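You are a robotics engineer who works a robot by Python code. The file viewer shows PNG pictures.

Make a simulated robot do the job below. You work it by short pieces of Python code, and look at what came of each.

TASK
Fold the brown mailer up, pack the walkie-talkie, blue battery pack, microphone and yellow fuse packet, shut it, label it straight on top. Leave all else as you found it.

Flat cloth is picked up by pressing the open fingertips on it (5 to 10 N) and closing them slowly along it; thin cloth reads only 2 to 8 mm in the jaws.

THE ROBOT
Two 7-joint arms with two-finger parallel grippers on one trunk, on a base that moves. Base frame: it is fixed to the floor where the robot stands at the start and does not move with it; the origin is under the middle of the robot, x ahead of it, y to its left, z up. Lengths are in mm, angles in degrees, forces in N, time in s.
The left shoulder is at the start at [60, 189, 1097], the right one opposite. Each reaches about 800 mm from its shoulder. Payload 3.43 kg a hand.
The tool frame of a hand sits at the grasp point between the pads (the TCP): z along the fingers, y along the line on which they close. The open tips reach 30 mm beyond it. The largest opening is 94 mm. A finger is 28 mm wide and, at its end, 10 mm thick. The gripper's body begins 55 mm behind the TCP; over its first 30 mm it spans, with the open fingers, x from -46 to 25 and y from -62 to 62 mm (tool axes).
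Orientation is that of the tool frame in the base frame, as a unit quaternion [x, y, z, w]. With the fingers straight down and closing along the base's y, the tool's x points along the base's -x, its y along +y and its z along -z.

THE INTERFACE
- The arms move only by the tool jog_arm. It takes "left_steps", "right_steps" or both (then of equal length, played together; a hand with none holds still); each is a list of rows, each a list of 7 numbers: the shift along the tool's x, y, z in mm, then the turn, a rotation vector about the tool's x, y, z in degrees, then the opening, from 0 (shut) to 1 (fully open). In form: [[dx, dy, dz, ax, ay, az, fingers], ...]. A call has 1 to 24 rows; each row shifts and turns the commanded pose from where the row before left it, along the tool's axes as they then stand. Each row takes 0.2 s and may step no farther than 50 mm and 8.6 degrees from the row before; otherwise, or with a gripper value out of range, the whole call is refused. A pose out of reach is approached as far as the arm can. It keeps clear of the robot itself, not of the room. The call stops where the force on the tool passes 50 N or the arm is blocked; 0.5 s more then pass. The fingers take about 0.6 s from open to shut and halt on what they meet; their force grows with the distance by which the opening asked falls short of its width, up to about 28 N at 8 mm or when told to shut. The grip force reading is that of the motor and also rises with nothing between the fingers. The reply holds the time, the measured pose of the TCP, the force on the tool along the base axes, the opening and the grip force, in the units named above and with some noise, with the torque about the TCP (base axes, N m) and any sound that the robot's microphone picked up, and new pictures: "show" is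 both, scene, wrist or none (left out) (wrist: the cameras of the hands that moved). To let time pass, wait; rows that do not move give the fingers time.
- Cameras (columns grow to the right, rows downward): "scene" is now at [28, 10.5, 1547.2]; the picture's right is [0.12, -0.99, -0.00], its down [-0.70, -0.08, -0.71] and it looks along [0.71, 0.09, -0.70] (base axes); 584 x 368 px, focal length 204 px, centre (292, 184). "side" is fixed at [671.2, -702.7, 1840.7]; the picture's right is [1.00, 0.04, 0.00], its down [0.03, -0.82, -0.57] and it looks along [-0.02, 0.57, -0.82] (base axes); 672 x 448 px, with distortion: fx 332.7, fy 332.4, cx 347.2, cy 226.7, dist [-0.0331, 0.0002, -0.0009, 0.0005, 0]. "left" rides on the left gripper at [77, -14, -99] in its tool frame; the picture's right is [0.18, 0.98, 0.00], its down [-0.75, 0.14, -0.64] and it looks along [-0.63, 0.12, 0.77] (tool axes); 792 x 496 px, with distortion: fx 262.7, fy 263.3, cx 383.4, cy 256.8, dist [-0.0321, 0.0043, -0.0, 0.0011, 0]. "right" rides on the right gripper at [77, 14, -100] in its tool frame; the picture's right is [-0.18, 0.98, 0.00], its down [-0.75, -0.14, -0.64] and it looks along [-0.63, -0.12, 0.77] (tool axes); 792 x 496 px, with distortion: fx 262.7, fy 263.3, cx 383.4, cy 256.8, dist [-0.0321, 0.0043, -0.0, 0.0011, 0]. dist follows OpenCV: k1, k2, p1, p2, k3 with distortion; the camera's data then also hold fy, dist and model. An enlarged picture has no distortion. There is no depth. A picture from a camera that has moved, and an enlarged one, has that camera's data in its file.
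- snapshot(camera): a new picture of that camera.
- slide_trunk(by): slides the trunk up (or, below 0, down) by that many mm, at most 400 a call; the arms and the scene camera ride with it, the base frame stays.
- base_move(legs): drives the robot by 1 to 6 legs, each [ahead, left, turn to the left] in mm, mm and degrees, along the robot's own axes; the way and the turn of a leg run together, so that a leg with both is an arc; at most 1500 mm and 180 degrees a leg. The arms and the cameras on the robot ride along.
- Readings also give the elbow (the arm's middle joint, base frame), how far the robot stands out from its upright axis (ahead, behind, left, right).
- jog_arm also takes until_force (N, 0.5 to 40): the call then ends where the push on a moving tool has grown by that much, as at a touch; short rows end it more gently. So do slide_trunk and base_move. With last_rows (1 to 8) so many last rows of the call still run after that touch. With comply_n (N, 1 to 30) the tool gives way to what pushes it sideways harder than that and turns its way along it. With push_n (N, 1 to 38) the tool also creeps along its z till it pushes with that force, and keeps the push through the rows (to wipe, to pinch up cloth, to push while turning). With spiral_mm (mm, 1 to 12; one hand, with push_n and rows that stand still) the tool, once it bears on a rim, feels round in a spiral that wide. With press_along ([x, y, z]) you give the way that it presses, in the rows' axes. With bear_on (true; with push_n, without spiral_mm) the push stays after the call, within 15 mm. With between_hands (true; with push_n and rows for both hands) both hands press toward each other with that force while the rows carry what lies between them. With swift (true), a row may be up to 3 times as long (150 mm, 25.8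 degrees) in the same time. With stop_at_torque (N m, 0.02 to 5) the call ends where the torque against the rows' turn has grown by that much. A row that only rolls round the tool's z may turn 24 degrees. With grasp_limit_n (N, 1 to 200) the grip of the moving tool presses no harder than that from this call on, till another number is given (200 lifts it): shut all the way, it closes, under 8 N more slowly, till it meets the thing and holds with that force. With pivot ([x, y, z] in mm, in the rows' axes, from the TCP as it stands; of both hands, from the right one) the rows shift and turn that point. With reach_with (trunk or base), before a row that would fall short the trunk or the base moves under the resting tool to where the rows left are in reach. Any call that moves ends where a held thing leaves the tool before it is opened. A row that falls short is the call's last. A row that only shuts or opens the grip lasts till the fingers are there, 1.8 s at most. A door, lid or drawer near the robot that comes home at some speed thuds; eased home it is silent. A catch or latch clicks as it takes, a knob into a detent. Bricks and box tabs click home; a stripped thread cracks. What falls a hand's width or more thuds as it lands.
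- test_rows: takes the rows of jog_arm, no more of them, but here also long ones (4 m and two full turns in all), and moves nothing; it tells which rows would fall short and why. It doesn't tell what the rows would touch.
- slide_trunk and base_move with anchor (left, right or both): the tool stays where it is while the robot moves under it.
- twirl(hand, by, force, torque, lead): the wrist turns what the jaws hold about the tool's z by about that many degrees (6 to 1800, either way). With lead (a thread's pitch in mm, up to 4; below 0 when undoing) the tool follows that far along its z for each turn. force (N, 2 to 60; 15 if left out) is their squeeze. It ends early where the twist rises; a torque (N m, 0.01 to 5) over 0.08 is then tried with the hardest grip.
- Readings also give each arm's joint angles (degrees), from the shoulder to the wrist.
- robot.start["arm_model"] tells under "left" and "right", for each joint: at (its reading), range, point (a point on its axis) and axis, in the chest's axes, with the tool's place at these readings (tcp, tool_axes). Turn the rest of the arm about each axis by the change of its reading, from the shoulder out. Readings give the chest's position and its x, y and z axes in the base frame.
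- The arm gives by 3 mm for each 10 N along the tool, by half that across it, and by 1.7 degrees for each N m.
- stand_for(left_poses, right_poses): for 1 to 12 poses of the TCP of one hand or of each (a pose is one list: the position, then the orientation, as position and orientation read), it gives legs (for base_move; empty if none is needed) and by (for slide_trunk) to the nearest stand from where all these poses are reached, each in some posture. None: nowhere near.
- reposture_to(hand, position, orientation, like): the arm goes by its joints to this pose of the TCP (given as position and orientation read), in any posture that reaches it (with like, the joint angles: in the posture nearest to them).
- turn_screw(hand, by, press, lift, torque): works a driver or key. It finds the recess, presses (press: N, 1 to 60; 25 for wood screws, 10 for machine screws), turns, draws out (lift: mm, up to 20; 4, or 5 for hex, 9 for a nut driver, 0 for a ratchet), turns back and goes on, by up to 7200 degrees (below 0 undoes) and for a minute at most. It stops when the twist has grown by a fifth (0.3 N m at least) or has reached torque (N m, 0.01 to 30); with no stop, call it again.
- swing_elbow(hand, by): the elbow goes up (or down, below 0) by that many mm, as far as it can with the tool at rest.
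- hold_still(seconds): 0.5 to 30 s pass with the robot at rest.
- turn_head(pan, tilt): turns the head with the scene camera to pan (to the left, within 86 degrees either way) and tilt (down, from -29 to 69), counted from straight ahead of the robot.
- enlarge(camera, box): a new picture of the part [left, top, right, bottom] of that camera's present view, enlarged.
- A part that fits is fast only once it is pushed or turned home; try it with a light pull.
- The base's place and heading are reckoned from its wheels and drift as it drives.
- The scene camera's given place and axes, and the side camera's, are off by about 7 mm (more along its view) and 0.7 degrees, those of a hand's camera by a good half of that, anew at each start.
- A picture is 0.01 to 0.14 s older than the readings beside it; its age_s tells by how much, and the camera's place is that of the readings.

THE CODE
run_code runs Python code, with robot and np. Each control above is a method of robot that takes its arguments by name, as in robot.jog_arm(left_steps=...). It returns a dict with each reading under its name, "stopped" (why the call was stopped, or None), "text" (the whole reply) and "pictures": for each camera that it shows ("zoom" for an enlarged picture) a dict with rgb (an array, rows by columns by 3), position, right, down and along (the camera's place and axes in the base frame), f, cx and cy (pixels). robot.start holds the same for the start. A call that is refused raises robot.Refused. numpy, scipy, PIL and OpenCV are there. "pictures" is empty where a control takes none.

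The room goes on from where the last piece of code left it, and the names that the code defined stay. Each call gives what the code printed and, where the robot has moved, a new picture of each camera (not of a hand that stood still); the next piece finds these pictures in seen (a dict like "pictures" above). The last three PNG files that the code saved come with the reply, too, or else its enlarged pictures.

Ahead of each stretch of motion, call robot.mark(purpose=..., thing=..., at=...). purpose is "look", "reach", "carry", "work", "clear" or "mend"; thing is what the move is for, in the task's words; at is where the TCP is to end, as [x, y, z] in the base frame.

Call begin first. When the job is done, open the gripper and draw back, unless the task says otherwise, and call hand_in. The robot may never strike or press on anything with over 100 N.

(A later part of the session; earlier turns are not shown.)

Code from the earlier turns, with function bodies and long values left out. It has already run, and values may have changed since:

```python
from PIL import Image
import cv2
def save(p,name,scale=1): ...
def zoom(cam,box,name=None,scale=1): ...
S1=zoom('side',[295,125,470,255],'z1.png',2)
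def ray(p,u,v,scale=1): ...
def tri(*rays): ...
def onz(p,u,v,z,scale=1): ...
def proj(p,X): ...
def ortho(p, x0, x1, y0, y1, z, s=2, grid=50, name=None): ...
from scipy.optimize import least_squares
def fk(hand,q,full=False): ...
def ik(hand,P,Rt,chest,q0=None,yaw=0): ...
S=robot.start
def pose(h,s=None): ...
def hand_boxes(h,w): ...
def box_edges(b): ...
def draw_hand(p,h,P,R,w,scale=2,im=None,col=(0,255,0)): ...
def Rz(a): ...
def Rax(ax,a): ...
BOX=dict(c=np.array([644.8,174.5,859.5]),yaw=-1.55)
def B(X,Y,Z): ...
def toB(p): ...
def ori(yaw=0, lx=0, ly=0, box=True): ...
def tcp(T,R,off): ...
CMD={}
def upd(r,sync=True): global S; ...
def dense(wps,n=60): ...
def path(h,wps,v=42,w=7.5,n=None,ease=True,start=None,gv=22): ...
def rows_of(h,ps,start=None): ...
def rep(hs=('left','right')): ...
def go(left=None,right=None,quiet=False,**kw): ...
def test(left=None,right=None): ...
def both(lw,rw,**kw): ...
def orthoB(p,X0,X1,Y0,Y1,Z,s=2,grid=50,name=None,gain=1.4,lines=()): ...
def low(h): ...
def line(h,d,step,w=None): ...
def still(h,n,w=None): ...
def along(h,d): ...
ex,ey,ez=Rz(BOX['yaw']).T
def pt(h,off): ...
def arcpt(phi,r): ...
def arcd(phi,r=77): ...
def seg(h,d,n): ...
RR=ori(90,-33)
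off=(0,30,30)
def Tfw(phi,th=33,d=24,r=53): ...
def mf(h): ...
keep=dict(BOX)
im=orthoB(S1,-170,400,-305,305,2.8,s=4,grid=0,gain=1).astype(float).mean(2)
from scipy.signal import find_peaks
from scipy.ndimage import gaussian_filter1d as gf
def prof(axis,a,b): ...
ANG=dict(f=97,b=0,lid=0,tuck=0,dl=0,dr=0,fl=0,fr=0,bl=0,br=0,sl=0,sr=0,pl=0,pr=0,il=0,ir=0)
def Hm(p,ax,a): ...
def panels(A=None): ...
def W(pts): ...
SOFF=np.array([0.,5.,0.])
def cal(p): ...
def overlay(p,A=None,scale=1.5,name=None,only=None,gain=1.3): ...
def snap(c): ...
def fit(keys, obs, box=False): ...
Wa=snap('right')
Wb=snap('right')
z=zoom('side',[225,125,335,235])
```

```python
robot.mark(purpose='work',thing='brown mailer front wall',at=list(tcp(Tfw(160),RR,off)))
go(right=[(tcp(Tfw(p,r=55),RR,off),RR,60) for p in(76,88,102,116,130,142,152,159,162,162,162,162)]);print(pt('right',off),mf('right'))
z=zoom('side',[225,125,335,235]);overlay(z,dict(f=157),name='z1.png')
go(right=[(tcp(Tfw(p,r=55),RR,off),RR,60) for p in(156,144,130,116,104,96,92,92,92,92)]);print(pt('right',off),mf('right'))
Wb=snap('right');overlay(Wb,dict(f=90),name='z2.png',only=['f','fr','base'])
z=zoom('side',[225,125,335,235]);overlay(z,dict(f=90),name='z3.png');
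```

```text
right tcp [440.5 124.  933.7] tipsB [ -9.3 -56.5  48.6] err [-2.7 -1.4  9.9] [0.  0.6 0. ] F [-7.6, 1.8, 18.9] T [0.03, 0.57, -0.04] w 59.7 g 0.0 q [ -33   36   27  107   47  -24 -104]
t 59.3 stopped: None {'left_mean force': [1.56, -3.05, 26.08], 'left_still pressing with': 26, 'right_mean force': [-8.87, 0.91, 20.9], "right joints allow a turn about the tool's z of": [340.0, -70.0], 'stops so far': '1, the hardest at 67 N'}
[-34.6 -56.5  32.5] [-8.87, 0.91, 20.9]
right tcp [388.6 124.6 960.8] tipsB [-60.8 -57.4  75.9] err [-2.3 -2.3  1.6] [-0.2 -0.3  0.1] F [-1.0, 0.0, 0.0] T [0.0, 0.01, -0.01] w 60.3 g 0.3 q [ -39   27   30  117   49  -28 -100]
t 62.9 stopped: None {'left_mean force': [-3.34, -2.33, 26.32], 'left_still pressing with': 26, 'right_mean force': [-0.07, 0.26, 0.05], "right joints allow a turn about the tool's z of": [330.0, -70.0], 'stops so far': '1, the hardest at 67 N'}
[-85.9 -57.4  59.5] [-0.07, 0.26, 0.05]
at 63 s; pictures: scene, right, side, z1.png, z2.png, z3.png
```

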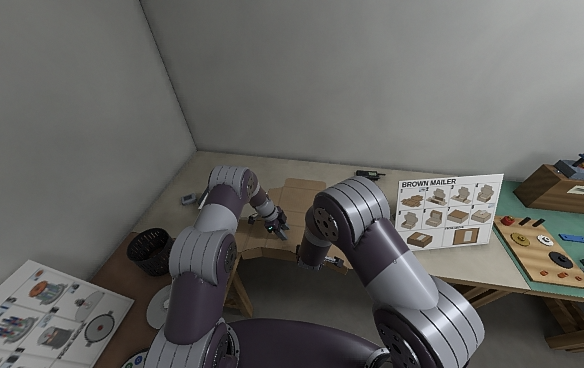

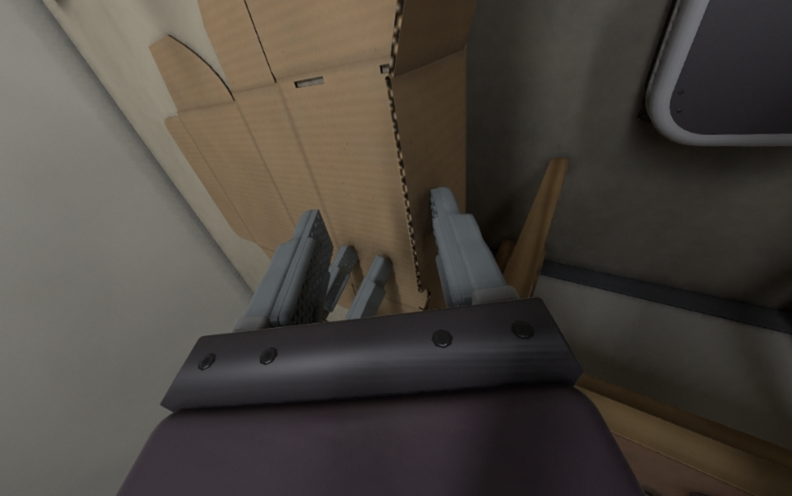

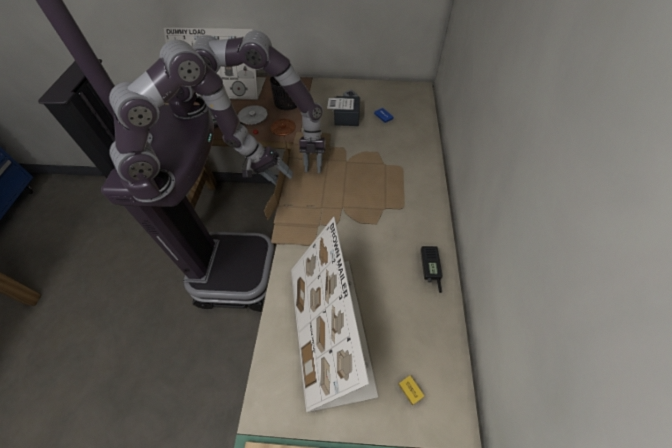

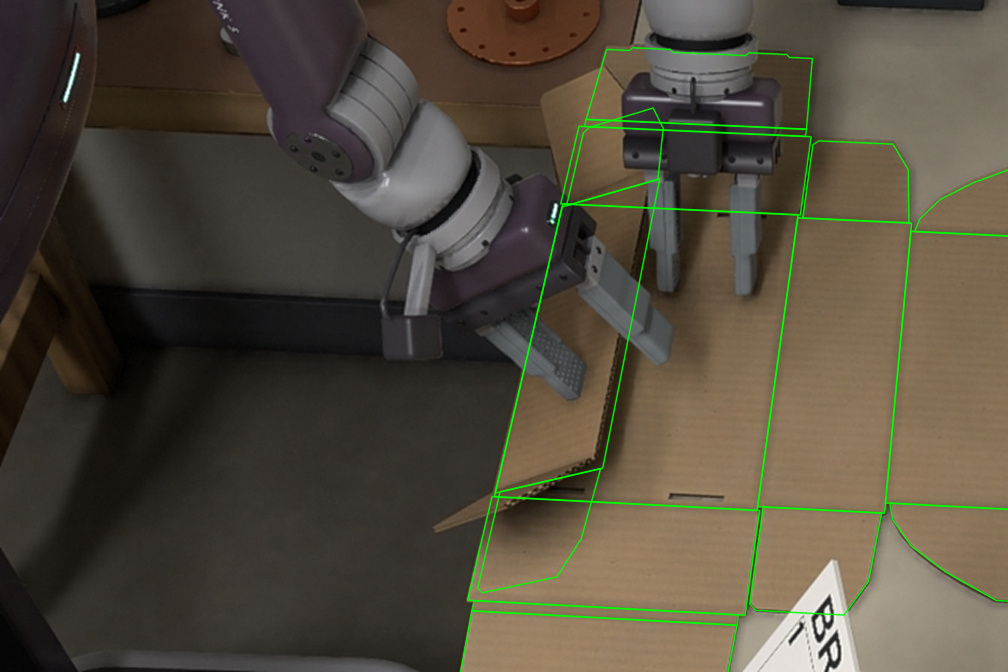

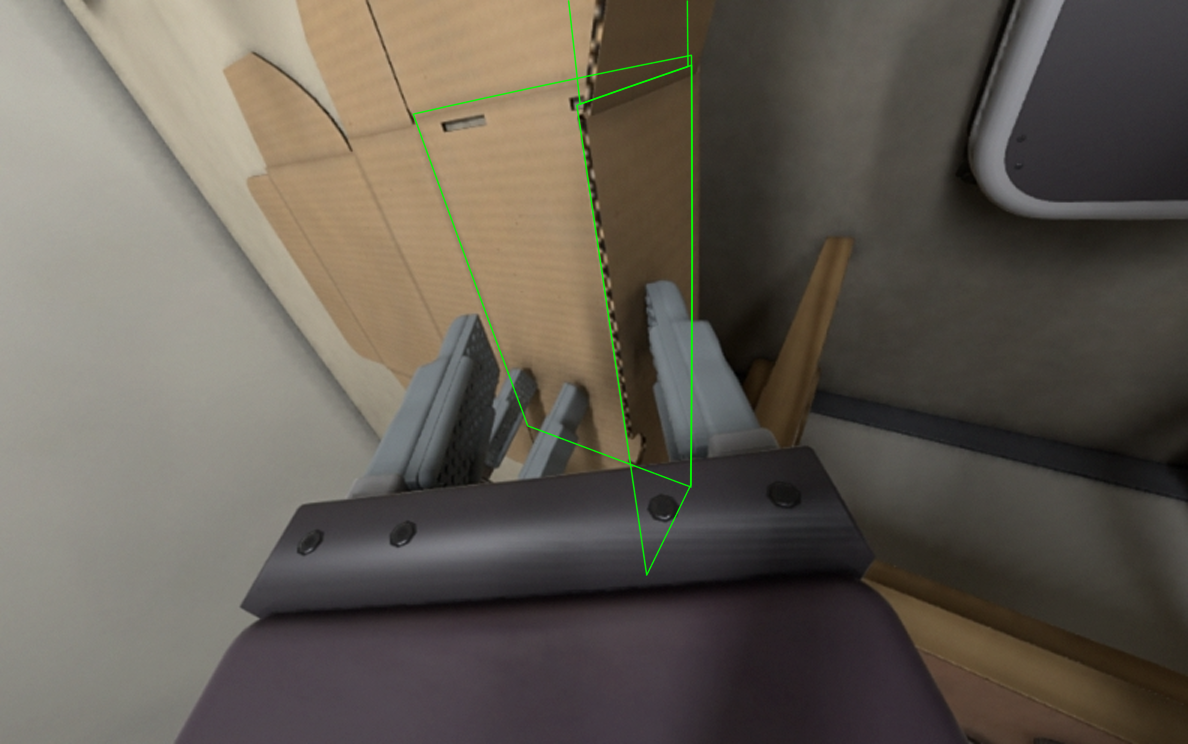

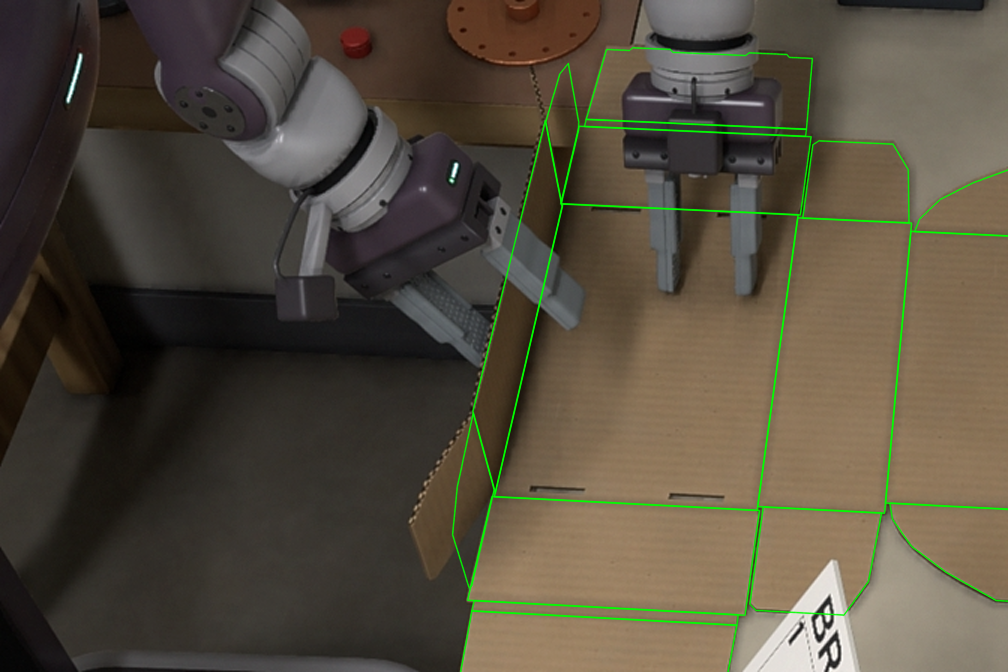

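```python
from matplotlib.path import Path as MP
```

```text
Traceback (most recent call last):
  File "code34", line 1, in <module>
    from matplotlib.path import Path as MP
ModuleNotFoundError: No module named 'matplotlib'
at 63 s; pictures: none, as the robot has not moved
```

```python
def hand_boxes(h,w):
    sy=-1 if h=='left' else 1;Bx={}
    for s,n in((1,'+'),(-1,'-')):
        Bx['tip'+n]=((-14,14),tuple(sorted((s*w/2,s*(w/2+10)))),(8,30))
        Bx['fin'+n]=((-14,14),tuple(sorted((s*w/2,s*(w/2+14)))),(-40,8))
        Bx['root'+n]=((-14,14),tuple(sorted((s*w/2,s*(w/2+15)))),(-55,-40))
    Bx['body']=((-25,25),(-49,49),(-102,-55));Bx['motor']=((-46,-25),(-19,19),(-112,-68))
    Bx['wrist']=((-38,38),(-38,38),(-240,-102));Bx['cam']=((62,96),(sy*14-17,sy*14+17),(-124,-88));Bx['stalk']=((30,66),(sy*10-8,sy*10+8),(-128,-108))
    return Bx
def hand_pts(h,w,st=4.):
    out={}
    for n,b in hand_boxes(h,w).items():
        g=[np.linspace(a,c,max(2,int(np.ceil((c-a)/st))+1)) for a,c in b];G=np.stack(np.meshgrid(*g,indexing='ij'),-1)
        m=np.zeros(G.shape[:3],bool);m[[0,-1]]=1;m[:,[0,-1]]=1;m[:,:,[0,-1]]=1;p=G[m]
        if n=='wrist':
            r=np.linalg.norm(p[:,:2],axis=1);p[:,:2]*=(np.minimum(r,41)/np.maximum(r,1e-6))[:,None]
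        out[n]=p
    return out
def poly_local(pts):
    o=pts[0];u=pts[1]-o;u/=np.linalg.norm(u);n=np.cross(u,pts[-1]-o);n/=np.linalg.norm(n);v=np.cross(n,u)
    return o,np.array([u,v,n]),(pts-o)@np.array([u,v]).T
def poly_d2(q,poly):
    a=poly;b=np.roll(poly,-1,0);e=b-a
    t=np.clip(((q[:,None]-a)*e).sum(2)/(e*e).sum(1),0,1);d=np.linalg.norm(q[:,None]-a-t[...,None]*e,axis=2).min(1)
    c=((a[:,1]>q[:,None,1])!=(b[:,1]>q[:,None,1]))&(q[:,None,0]<a[:,0]+(q[:,None,1]-a[:,1])*e[:,0]/np.where(np.abs(e[:,1])<1e-9,1e-9,e[:,1]))
    return np.where(c.sum(1)%2==1,0,d)
def poly_dist(p,pts):
    o,M,poly=poly_local(pts);l=(p-o)@M.T;return np.hypot(poly_d2(l[:,:2],poly),l[:,2])
SIGN=np.array([[466,-211,862],[614,-181,1127],[705,-589,1127],[562,-616,862.]])
def box_dist(p,lo,hi): return np.linalg.norm(np.maximum(np.maximum(np.array(lo)-p,p-np.array(hi)),0),axis=1)
def clear(h,P,R,w,A=None,lim=12,skip=()):
    res={};PN=panels(A)
    for n,p in hand_pts(h,w).items():
        q=p@R.T+P;qb=(q-BOX['c'])@Rz(BOX['yaw'])
        ds={k:poly_dist(qb,v).min()-1.4 for k,v in PN.items() if k not in skip and box_dist(qb,v.min(0),v.max(0)).min()<lim+2}
        ontab=(q[:,0]>404+(q[:,1]-0)*0.025)|(q[:,1]>410)
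        if ontab.any(): ds['table']=q[ontab,2].min()-860
        ds['sign']=poly_dist(q,SIGN).min();ds['disp']=box_dist(q,(530,529,860),(677,650,937)).min()
        for k,d in ds.items():
            if d<lim and (k not in res or d<res[k][0]): res[k]=(round(float(d),1),n)
    return res
def touch(h,P,R,w,A,name,n,parts=None):
    # shift the hand along n (box frame, the way it pushes) till it just touches the panel(s)
    n=np.array(n,float);best=-1e9;PN=panels(A)
    for k,p in hand_pts(h,w,2.).items():
        if parts and not k.startswith(parts): continue
        qb=(p@R.T+P-BOX['c'])@Rz(BOX['yaw'])
        for nm in name:
            o,M,poly=poly_local(PN[nm]);l=(qb-o)@M.T;ins=poly_d2(l[:,:2],poly)==0
            if ins.any(): best=max(best,(((qb[ins]-o)@n).max()+1.4))
    return P-Rz(BOX['yaw'])@n*best
Zs=z
a,_=fit(['f','fr','fl'],[(Zs,1.5,'f',3,(473,415)),(Zs,1.5,'fr',3,(411,523)),(Zs,1.5,'fr',4,(428,577)),(Zs,1.5,'fl',3,(533,65))]);ANG.update(a)
fit(['f','fr'],[(Zs,1.5,'f',3,(597,460)),(Zs,1.5,'fr',4,(433,529))])
def lidpose(phi,R,r=165,Y=163):
    s,c=np.sin(np.radians(phi)),np.cos(np.radians(phi))
    P=tcp(B(81.5+r*c,Y,1.4+r*s),R,(0,0,30))
    return touch('left',P,R,0,dict(b=phi),['dl'],(-s,0,c),parts=('tip','fin'))
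for lx,ly in[(-20,38),(-28,35)]:
  R=ori(0,lx,ly)
  for phi in(12,30,60,90,120,148):
    P=lidpose(phi,R);print(lx,ly,phi,toB(P+30*R[:,2]),clear('left',P,R,0,dict(b=phi)))
    for ch in([123,135,1195],[160,135,1195],[160,135,1280]):
        q,e=ik('left',P,R,np.array(ch),S['left_joint angles']);print('      ',ch,q,round(e,1))
```

```text
{'f': np.float64(90.9), 'fr': np.float64(-19.5), 'fl': np.float64(-18.3)} [] res [ 0.8 -2.3 -0.3  1.5 -0.6  0.9 -0.  -0.1]
{'f': np.float64(151.0), 'fr': np.float64(-36.6)} [] res [-1.2 -0.1  1.4 -0.6]
-20 38 12 [255.1 163.  -21.7] {'table': (-31.9, 'tip+'), 'dl': (-0.1, 'fin-')}
       [123, 135, 1195] [ 17.8  75.5   7.4  64.3  66.1  46.1 -66.1] 0.0
       [160, 135, 1195] [ 19.2  68.9  12.5  73.6  72.4  44.  -76.7] 0.0
       [160, 135, 1280] [ 19.2  85.5   9.7  60.5  73.2  43.8 -77.7] 0.0
-20 38 30 [256.5 163.   28.3] {'dl': (-0.9, 'fin-')}
       [123, 135, 1195] [ 17.7  67.4   7.7  69.8  64.3  47.  -63.3] 0.0
       [160, 135, 1195] [ 19.1  61.   12.1  79.1  69.8  44.8 -73. ] 0.0
       [160, 135, 1280] [ 19.2  75.4  11.7  68.5  73.1  43.8 -77.5] 0.0
-20 38 60 [214.1 163.  115.4] {'dl': (-1.0, 'fin-')}
       [123, 135, 1195] [ 19.5  48.4  10.4  87.1  64.   47.5 -65. ] 0.0
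       [160, 135, 1195] [ 21.2  43.   13.4  95.4  67.9  45.9 -72.8] 0.0
       [160, 135, 1280] [ 21.2  54.6  16.9  88.1  75.4  43.5 -83.3] 0.0
-20 38 90 [115.2 163.  166.4] {'dl': (0.4, 'fin-')}
       [123, 135, 1195] [ 25.1  28.9  14.2 110.4  66.6  46.9 -76. ] 0.0
       [160, 135, 1195] [ 27.9  24.6  16.  117.4  68.5  46.2 -82.4] 0.0
       [160, 135, 1280] [ 27.9  35.7  23.8 110.3  80.   43.  -98.5] 0.0
-20 38 120 [ 14.4 163.  153.2] {'dl': (-0.0, 'tip+')}
       [123, 135, 1195] [ 34.6  20.2  20.  127.4  71.5  44.8 -95.9] 0.0
       [160, 135, 1195] [  39.5   17.2   21.4  133.1   71.    44.3 -101.9] 0.0
       [160, 135, 1280] [  39.5   28.8   34.7  121.2   84.8   41.6 -120.6] 0.0
-20 38 148 [-49.5 163.  103.1] {'dl': (-0.0, 'tip+')}
       [123, 135, 1195] [  44.1   22.4   31.1  129.9   78.5   41.4 -118.5] 0.0
       [160, 135, 1195] [  51.4   20.4   33.7  133.6   75.9   39.8 -124.7] 0.0
       [160, 135, 1280] [  51.4   32.1   48.8  115.7   86.9   38.4 -138.7] 0.0
-28 35 12 [256.1 163.  -26.5] {'table': (-37.8, 'tip+'), 'dl': (-0.3, 'fin-'), 'bl': (9.9, 'cam')}
       [123, 135, 1195] [ 17.   69.9  14.   70.6  85.   39.2 -85.4] 0.0
       [160, 135, 1195] [ 18.5  63.7  20.1  77.5  92.   39.5 -96.3] 0.0
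       [160, 135, 1280] [ 18.5  80.3  17.8  64.5  93.4  39.6 -98.1] 0.0
-28 35 30 [259.5 163.   23.1] {'table': (11.8, 'tip+'), 'dl': (-0.7, 'root-')}
       [123, 135, 1195] [ 16.9  62.4  13.4  76.   81.8  39.4 -81.1] 0.0
       [160, 135, 1195] [ 18.3  56.2  18.8  83.3  88.5  39.5 -91.5] 0.0
       [160, 135, 1280] [ 18.3  70.7  19.2  71.9  92.6  39.5 -96.9] 0.0
-28 35 60 [222.2 163.  110.7] {'dl': (-0.9, 'root-')}
       [123, 135, 1195] [ 18.4  44.5  14.7  91.9  79.7  40.3 -80.3] 0.0
       [160, 135, 1195] [ 20.1  39.   18.5  99.1  84.8  40.3 -88.9] 0.0
       [160, 135, 1280] [  20.2   50.4   23.9   89.9   93.8   40.2 -100.7] 0.0
-28 35 90 [123.4 163.  166.4] {'dl': (-0.9, 'fin-')}
       [123, 135, 1195] [ 24.2  24.6  18.4 114.5  82.2  41.8 -90.4] 0.0
       [160, 135, 1195] [ 27.1  20.1  20.6 121.   84.4  42.3 -97.1] 0.0
       [160, 135, 1280] [  27.1   30.6   31.5  111.5   97.4   42.4 -114.6] 0.0
-28 35 120 [ 16.5 163.  154.4] {'dl': (0.0, 'fin+')}
       [123, 135, 1195] [  35.2   14.7   26.1  130.9   87.3   43.4 -111.8] 0.0
       [160, 135, 1195] [  40.9   11.7   27.9  136.3   85.9   43.8 -117.8] 0.0
       [160, 135, 1280] [  41.    23.    44.1  121.8   99.5   44.4 -136.5] 0.0
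-28 35 148 [-49.2 163.  103.6] {'dl': (-0.0, 'tip+')}
       [123, 135, 1195] [  46.9   16.2   40.5  130.8   92.4   43.4 -134.8] 0.0
       [160, 135, 1195] [  55.9   14.1   43.5  133.8   87.6   41.9 -140.5] 0.0
       [160, 135, 1280] [  56.    27.1   58.6  114.6   97.5   42.3 -153.8] 0.0
at 63 s; pictures: none, as the robot has not moved
```

```python
for yaw,lx,ly in[(0,-28,38),(-45,-30,38),(-45,-38,35)]:
    R=ori(yaw,lx,ly)
    P=lidpose(19,R,165,176);print(yaw,lx,ly,toB(P+30*R[:,2]),clear('left',P,R,0,dict(b=19)))
    for ch in([-5,135,1195],[30,135,1195],[60,135,1195],[90,135,1195]):
        q,e=ik('left',P,R,np.array(ch),S['left_joint angles']);print('      ',ch,q,round(e,1))
print('side lifts')
ch0=np.array(S['chest position']);print(ch0)
for h,s in(('left',1),('right',-1)):
  for dx in(0,60,100):
    R=ori(0,-33,s*12);P=tcp(B(-78,s*185,-22),R,(0,0,30))
    print(h,dx,ik(h,P,R,ch0+[dx,0,0],S[h+'_joint angles']),end=' ')
    if h=='right': test(right=path(h,[(CMD[h][0]+[0,-60,60],RR,60),(P-[dx,0,0],R,0)]))
    else: test(left=path(h,[(P-[dx,0,0],R,0)]))
```

```text
0 -28 38 [252.1 176.   12.8] {'table': (1.3, 'tip+'), 'dl': (-0.5, 'fin-')}
       [-5, 135, 1195] [ 15.2 103.5 -12.4  24.1  52.7  54.  -34.5] 8.9
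       [30, 135, 1195] [ 16.4  87.4  -2.2  44.3  61.5  48.9 -50.3] 0.0
       [60, 135, 1195] [ 17.4  78.1   3.6  57.   68.9  45.6 -62.1] 0.0
       [90, 135, 1195] [ 18.4  71.4   8.4  66.2  75.1  44.  -72. ] 0.0
-45 -30 38 [254.3 176.    6.2] {'table': (-5.5, 'tip+'), 'dl': (-1.1, 'fin-')}
       [-5, 135, 1195] [ 15.2 106.5 -12.4  19.7  53.1  53.8 -78.9] 6.8
       [30, 135, 1195] [ 16.4  86.5   0.7  44.   65.   46.8 -98.7] 0.0
       [60, 135, 1195] [  17.3   77.     7.9   55.1   72.6   44.3 -110.5] 0.0
       [90, 135, 1195] [  18.3   69.7   14.1   63.    78.8   43.2 -120.2] 0.0
-45 -38 35 [256.2 176.    0.7] {'table': (-10.6, 'tip+'), 'dl': (-0.8, 'fin-')}
       [-5, 135, 1195] [  14.2   91.5   -1.    38.6   71.1   39.5 -102.1] 0.0
       [30, 135, 1195] [  15.2   78.3   10.1   51.6   84.2   37.8 -119.6] 0.0
       [60, 135, 1195] [  16.1   70.3   18.    58.5   92.    38.2 -130.5] 0.0
       [90, 135, 1195] [  17.2   63.6   24.9   64.    98.1   39.2 -139.5] 0.0
side lifts
[  -7.9  135.7 1195.1]
left 0 (array([  21.9,   33.4,   53.3,  103.8,  146.6,   43.2, -168.7]), 0.0007809538844356399) every row is in reach
left 60 (array([  29.1,   15.2,   79.1,   97. ,  141.2,   43. , -171. ]), 0.0010756359424568878) every row is in reach
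left 100 (array([  36.9,    1.9,   94. ,   94.2,  133.6,   41. , -171. ]), 1.277952175128402) every row is in reach
right 0 (array([ -3.5,  42.8,  40.9, 117.5,  -8.7, -55.6,  15.8]), 0.0005494858157878346) every row is in reach
right 60 (array([ -5. ,  40.2,  51.5, 120.7,  -6.9, -66.9,  14.8]), 0.0004513276622541944) every row is in reach
right 100 (array([ -6.9,  38.9,  60. , 121. ,  -5.5, -74.4,  15.2]), 0.00043274144593576525) right hand would fall short: row 14, 15, 16, 17 (row 14: the arm would meet the robot's body; short by 16.0 mm and 7.0 degrees; the last pose is in reach with the trunk moved by 100.0 mm; with reach_with the robot looks for a place from which the rows are in reach)
at 63 s; pictures: scene, side
```

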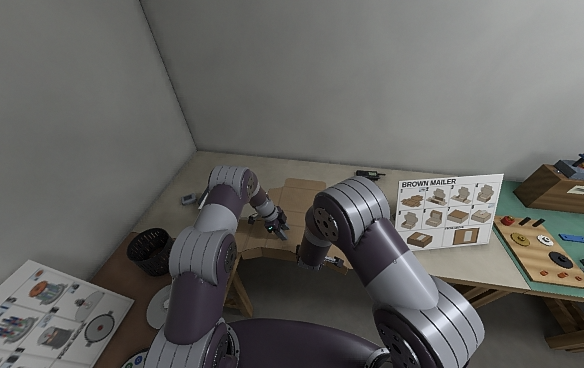

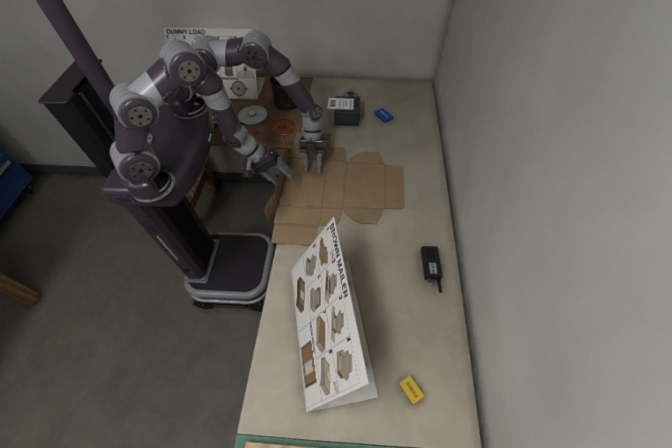

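```python
upd(S)
def check(h,ps,A=None,lim=8,skip=(),every=1):
    worst={}
    for i,(P,R,w) in enumerate(ps):
        if i%every: continue
        for k,(d,n) in clear(h,P,R,w,A[i] if isinstance(A,list) else A,lim,skip).items():
            if k not in worst or d<worst[k][0]: worst[k]=(d,n,i)
    print(h,len(ps),'rows; near:',worst)
RLp=ori(0,-28,40);RV=ori(90)
D=np.array([55,0,0.])
PLp=tcp(B(250,222,30),RLp,(0,0,30));PRg=tcp(B(-81,-45,58),RV,(0,0,30))
pl=both([(CMD['left'][0]+[5,15,40],ori(-80,-3,27),36),(PLp-D+[-40,-30,25],ori(-15,-24,38),5),(PLp-D,RLp,0)],[(PRg,RV,44)],v=36)
check('left',pl['left']);check('right',pl['right']);test(**pl)
robot.mark(purpose='reach',thing='brown mailer lid',at=list(PLp))
go(**pl)
upd(robot.base_move(legs=[[55,0,0]],anchor='right'));rep();print(S['robot x, y, heading'])
overlay(snap('right'),name='z1.png',only=['f','fr','base']);overlay(snap('left'),name='z2.png');
```

```text
left 15 rows; near: {}
right 15 rows; near: {'f': (4.5, 'tip+', 0)}
every row is in reach
left tcp [653.9 413.6 899.4] tipsB [194.3 221.9  19.3] err [ -0.8   1.2 -10.7] [ 0.1 -0.   0.4] F [-0.3, -1.1, 0.8] T [0.02, 0.02, -0.01] w 0.0 g 21.6 q [ 22  84   1  48  63  53 -56]
right tcp [388.1 132.8 950.2] tipsB [-71.5 -49.1  61.1] err [ 2.9 -4.2  2.4] [ -0.3 -12.5  -0.2] F [-0.3, -0.6, -0.4] T [0.0, 0.02, 0.01] w 45.1 g 0.1 q [ -33   48  -10  128  117   -8 -173]
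t 66.9 stopped: None {"left joints allow a turn about the tool's z of": [120.0, -220.0], "right joints allow a turn about the tool's z of": [350.0, 0.0], 'stops so far': '1, the hardest at 67 N'}
left tcp [707.6 413.4 900. ] tipsB [248. 223.  20.] err [0. 0. 0.] [0. 0. 0.] F [0.0, -0.5, 0.5] T [-0.02, 0.0, 0.01] w 0.0 g 22.3 q [ 22  84   1  48  63  53 -56]
right tcp [385.9 133.9 949.6] tipsB [-73.6 -48.1  60.5] err [0. 0. 0.] [0. 0. 0.] F [-0.4, -0.3, 0.9] T [0.0, 0.0, -0.01] w 45.1 g 0.0 q [ -39   34   11  127   75   -8 -126]
t 68.8 stopped: None {'stops so far': '1, the hardest at 67 N'}
[48.1, 135.9, -0.3]
at 69 s; pictures: scene, right, left, side, z1.png, z2.png
```

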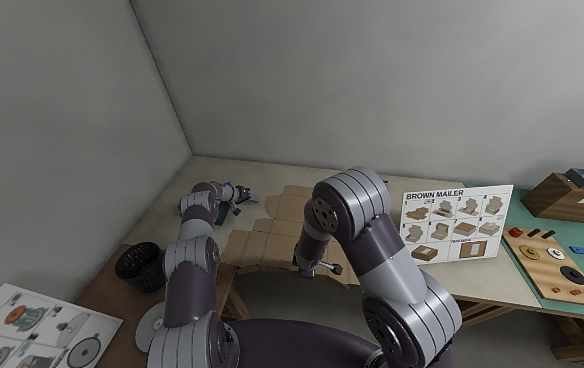

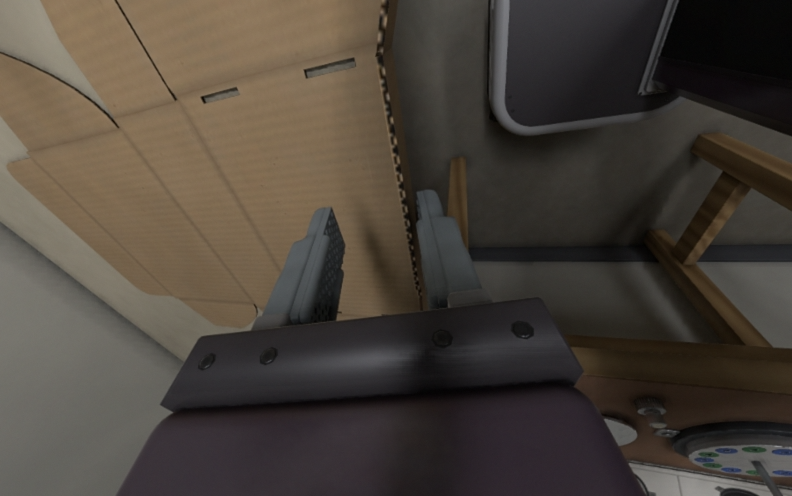

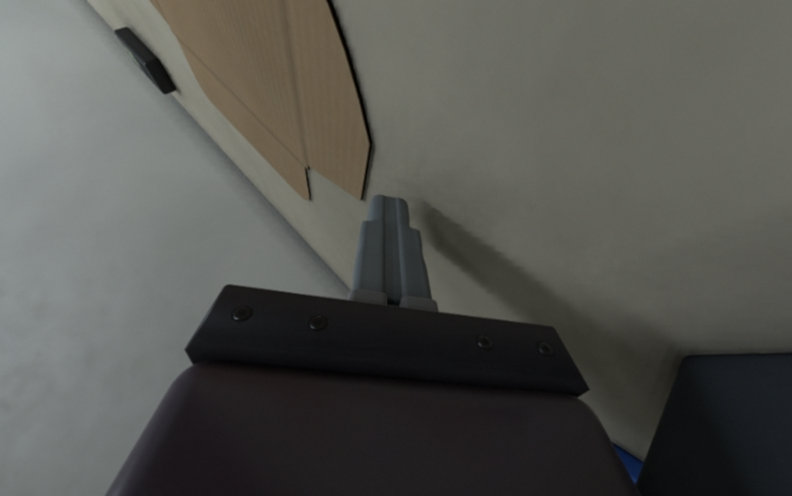

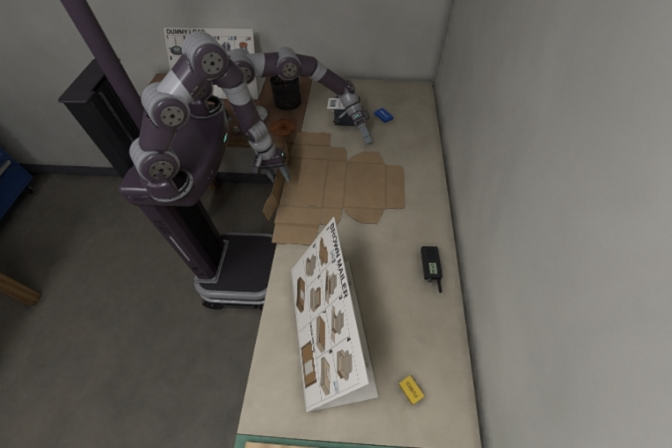

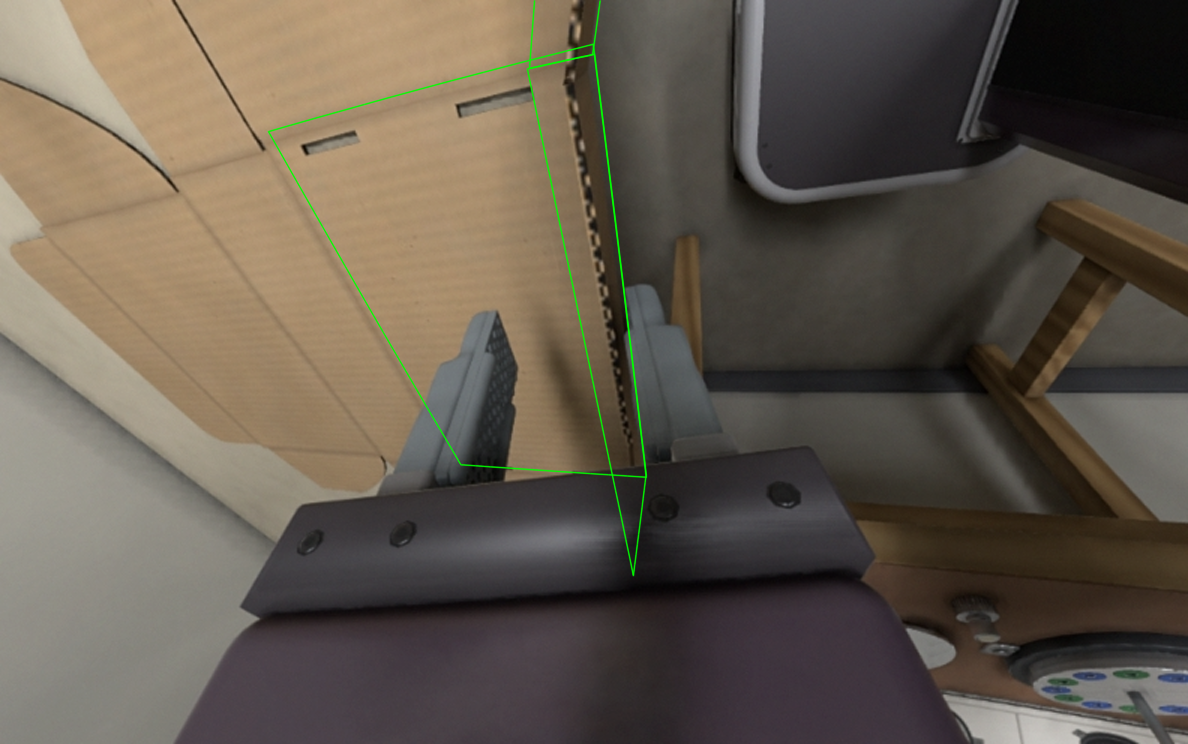

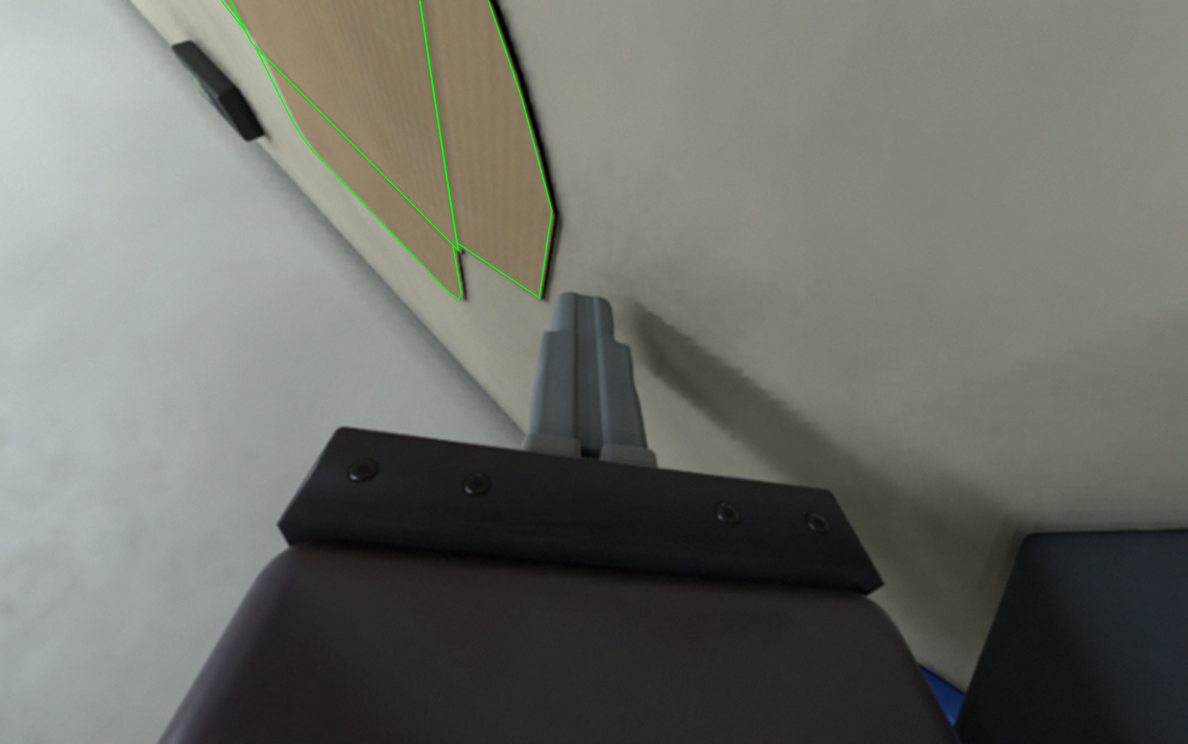

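```python
ANG['f']=82
Rg=CMD['right'][1]
Pg=tcp(B(-93.5,-47,59),Rg,(0,0,30))
robot.mark(purpose='work',thing='brown mailer',at=list(Pg+[-15,0,-12]))
go(right=path('right',[(Pg,Rg,5)],v=6,gv=11,ease=False)+[(Pg,Rg,0)]*2,grasp_limit_n=18)
def rot_about(P,R,piv,ax,a): Q=Rax(ax,a);return piv+Q@(P-piv),Q@R
piv=B(-53.5,-47,0)
def seesaw(a,extra=0):
    # hinge follows the tilt a; the tool turns by half of it
    hg0=B(-81.5,-47,1.4);hg=piv+Rax(ey,-a)@(hg0-piv)
    Q=Rax(ey,-a/2);return (hg+Q@(Pg-hg0)-ez*extra,Q@Rg,0)
go(right=[seesaw(a,a*0.15) for a in(1.5,4,7,10,12,12,12)]);print(mf('right'))
z=zoom('side',[240,110,420,240],'z1.png',1.5);overlay(snap('left'),name='z2.png');
```

```text
right tcp [366.6 133.  948.3] tipsB [-92.9 -49.6  59.2] err [ 0.5 -2.5  0.2] [-0.1  0.1  0.2] F [-0.7, 0.4, -0.9] T [0.05, -0.02, 0.01] w 2.8 g 16.7 q [ -41   29   20  125   70   -9 -117]
t 72.0 stopped: None {'left_mean force': [0.12, -0.09, 0.01], 'right_mean force': [0.02, -0.06, 0.11], "right joints allow a turn about the tool's z of": [360.0, -70.0], 'stops so far': '1, the hardest at 67 N'}
right tcp [356.7 133.1 940.9] tipsB [-99.7 -49.6  52.7] err [-0.7 -2.7  2.9] [ 0.1 -0.1  0.1] F [-3.4, -3.4, 7.7] T [-0.16, -0.02, -0.02] w 2.8 g 16.5 q [ -46   19   38  118   58  -16 -101]
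t 73.4 stopped: None {'left_mean force': [0.2, 0.08, -0.24], 'right_mean force': [-2.35, -3.02, 6.57], "right joints allow a turn about the tool's z of": [350.0, -80.0], 'stops so far': '1, the hardest at 67 N'}
[-2.35, -3.02, 6.57]
at 73 s; pictures: scene, right, side, z1.png, z2.png
```

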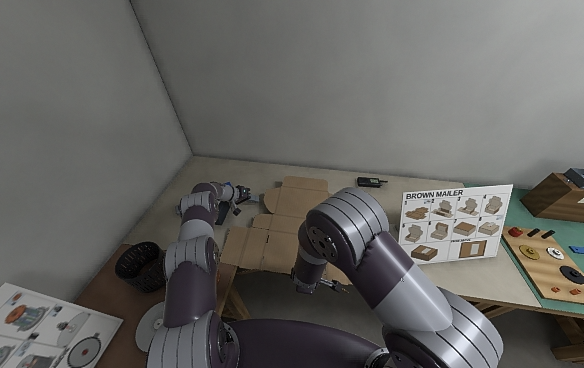

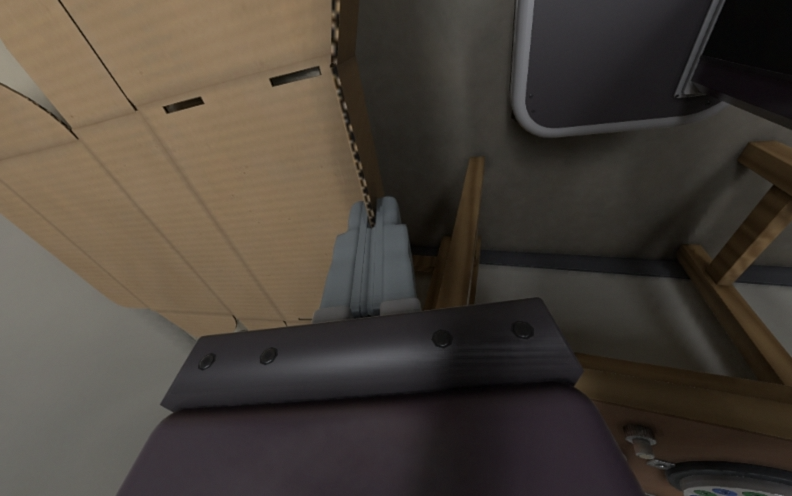

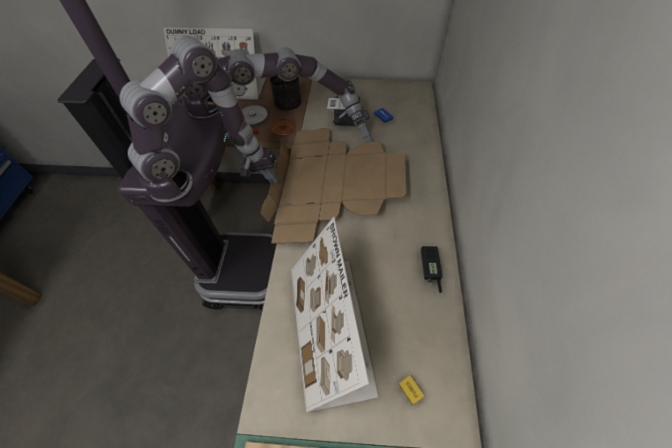

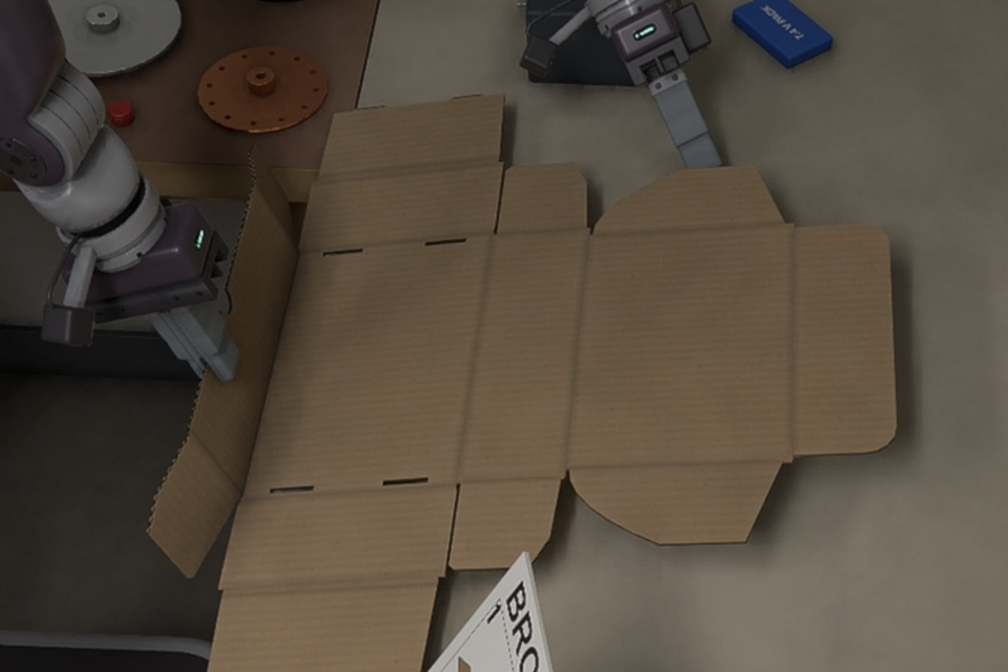

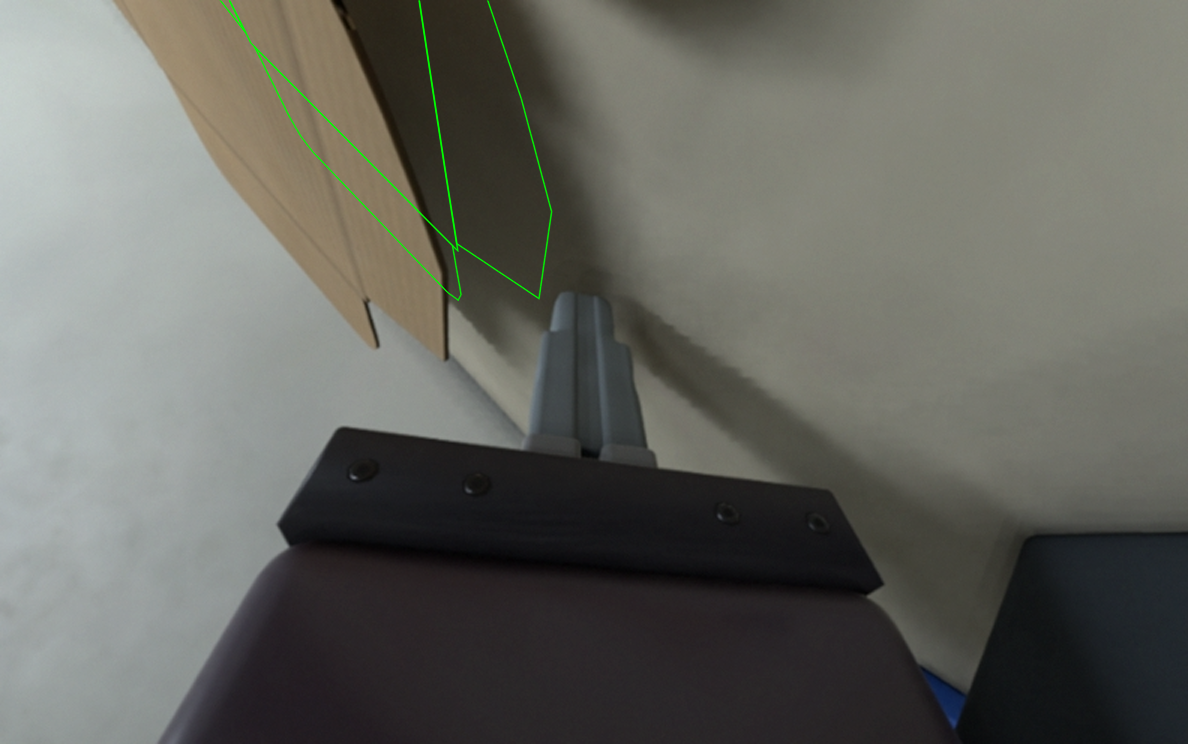

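```python
Wl=snap('left')
for a,b in[((676,168),(441,272)),((754,167),(444,358)),((793,224),(366,299))]:
    x,e=tri(ray(cal(z),*a,1.5),ray(Wl,*b,1.5));print(toB(x),e)
print(low('left')-BOX['c'][2],pt('left',(0,0,30)))
```

```text
[224.  189.1  51.8] [0.2, 0.2]
[285.8 185.3  58.5] [1.0, 1.0]
[316.1 117.1  62.7] [1.3, 1.3]
8.540876621069401 [247.4 222.1  20. ]
at 73 s; pictures: none, as the robot has not moved
```

```python
Rl=CMD['left'][1]
for Y in(182,178,174,170):
    print(Y,clear('left',tcp(B(252,Y,16),Rl,(0,0,30)),Rl,0,dict(b=18)))
robot.mark(purpose='reach',thing='brown mailer lid',at=list(tcp(B(252,174,16),Rl,(0,0,30))))
go(left=path('left',[(tcp(B(252,174,16),Rl,(0,0,30)),Rl,0)],v=14));print(low('left')-BOX['c'][2])
overlay(snap('left'),dict(b=18),name='z2.png',only=['dl']);z=zoom('side',[240,110,420,240],'z1.png',1.5);
```

```text
182 {'table': (4.3, 'tip+'), 'dl': (1.7, 'fin-')}
178 {'table': (4.3, 'tip+'), 'dl': (-0.6, 'fin-')}
174 {'table': (4.3, 'tip+'), 'dl': (-1.3, 'fin-')}
170 {'table': (4.3, 'tip+'), 'dl': (-1.3, 'fin-')}
left tcp [709.8 363.2 894.8] tipsB [251.6 172.9  14.8] err [-0.4 -1.1 -1.2] [-0.   0.1 -0. ] F [0.6, 0.0, 0.2] T [0.0, 0.02, -0.01] w 0.0 g 22.2 q [ 17  80   4  52  68  48 -59]
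t 75.5 stopped: None {"left joints allow a turn about the tool's z of": [120.0, -230.0], 'stops so far': '1, the hardest at 67 N'}
3.2652319706522803
at 76 s; pictures: scene, left, side, z2.png, z1.png
```

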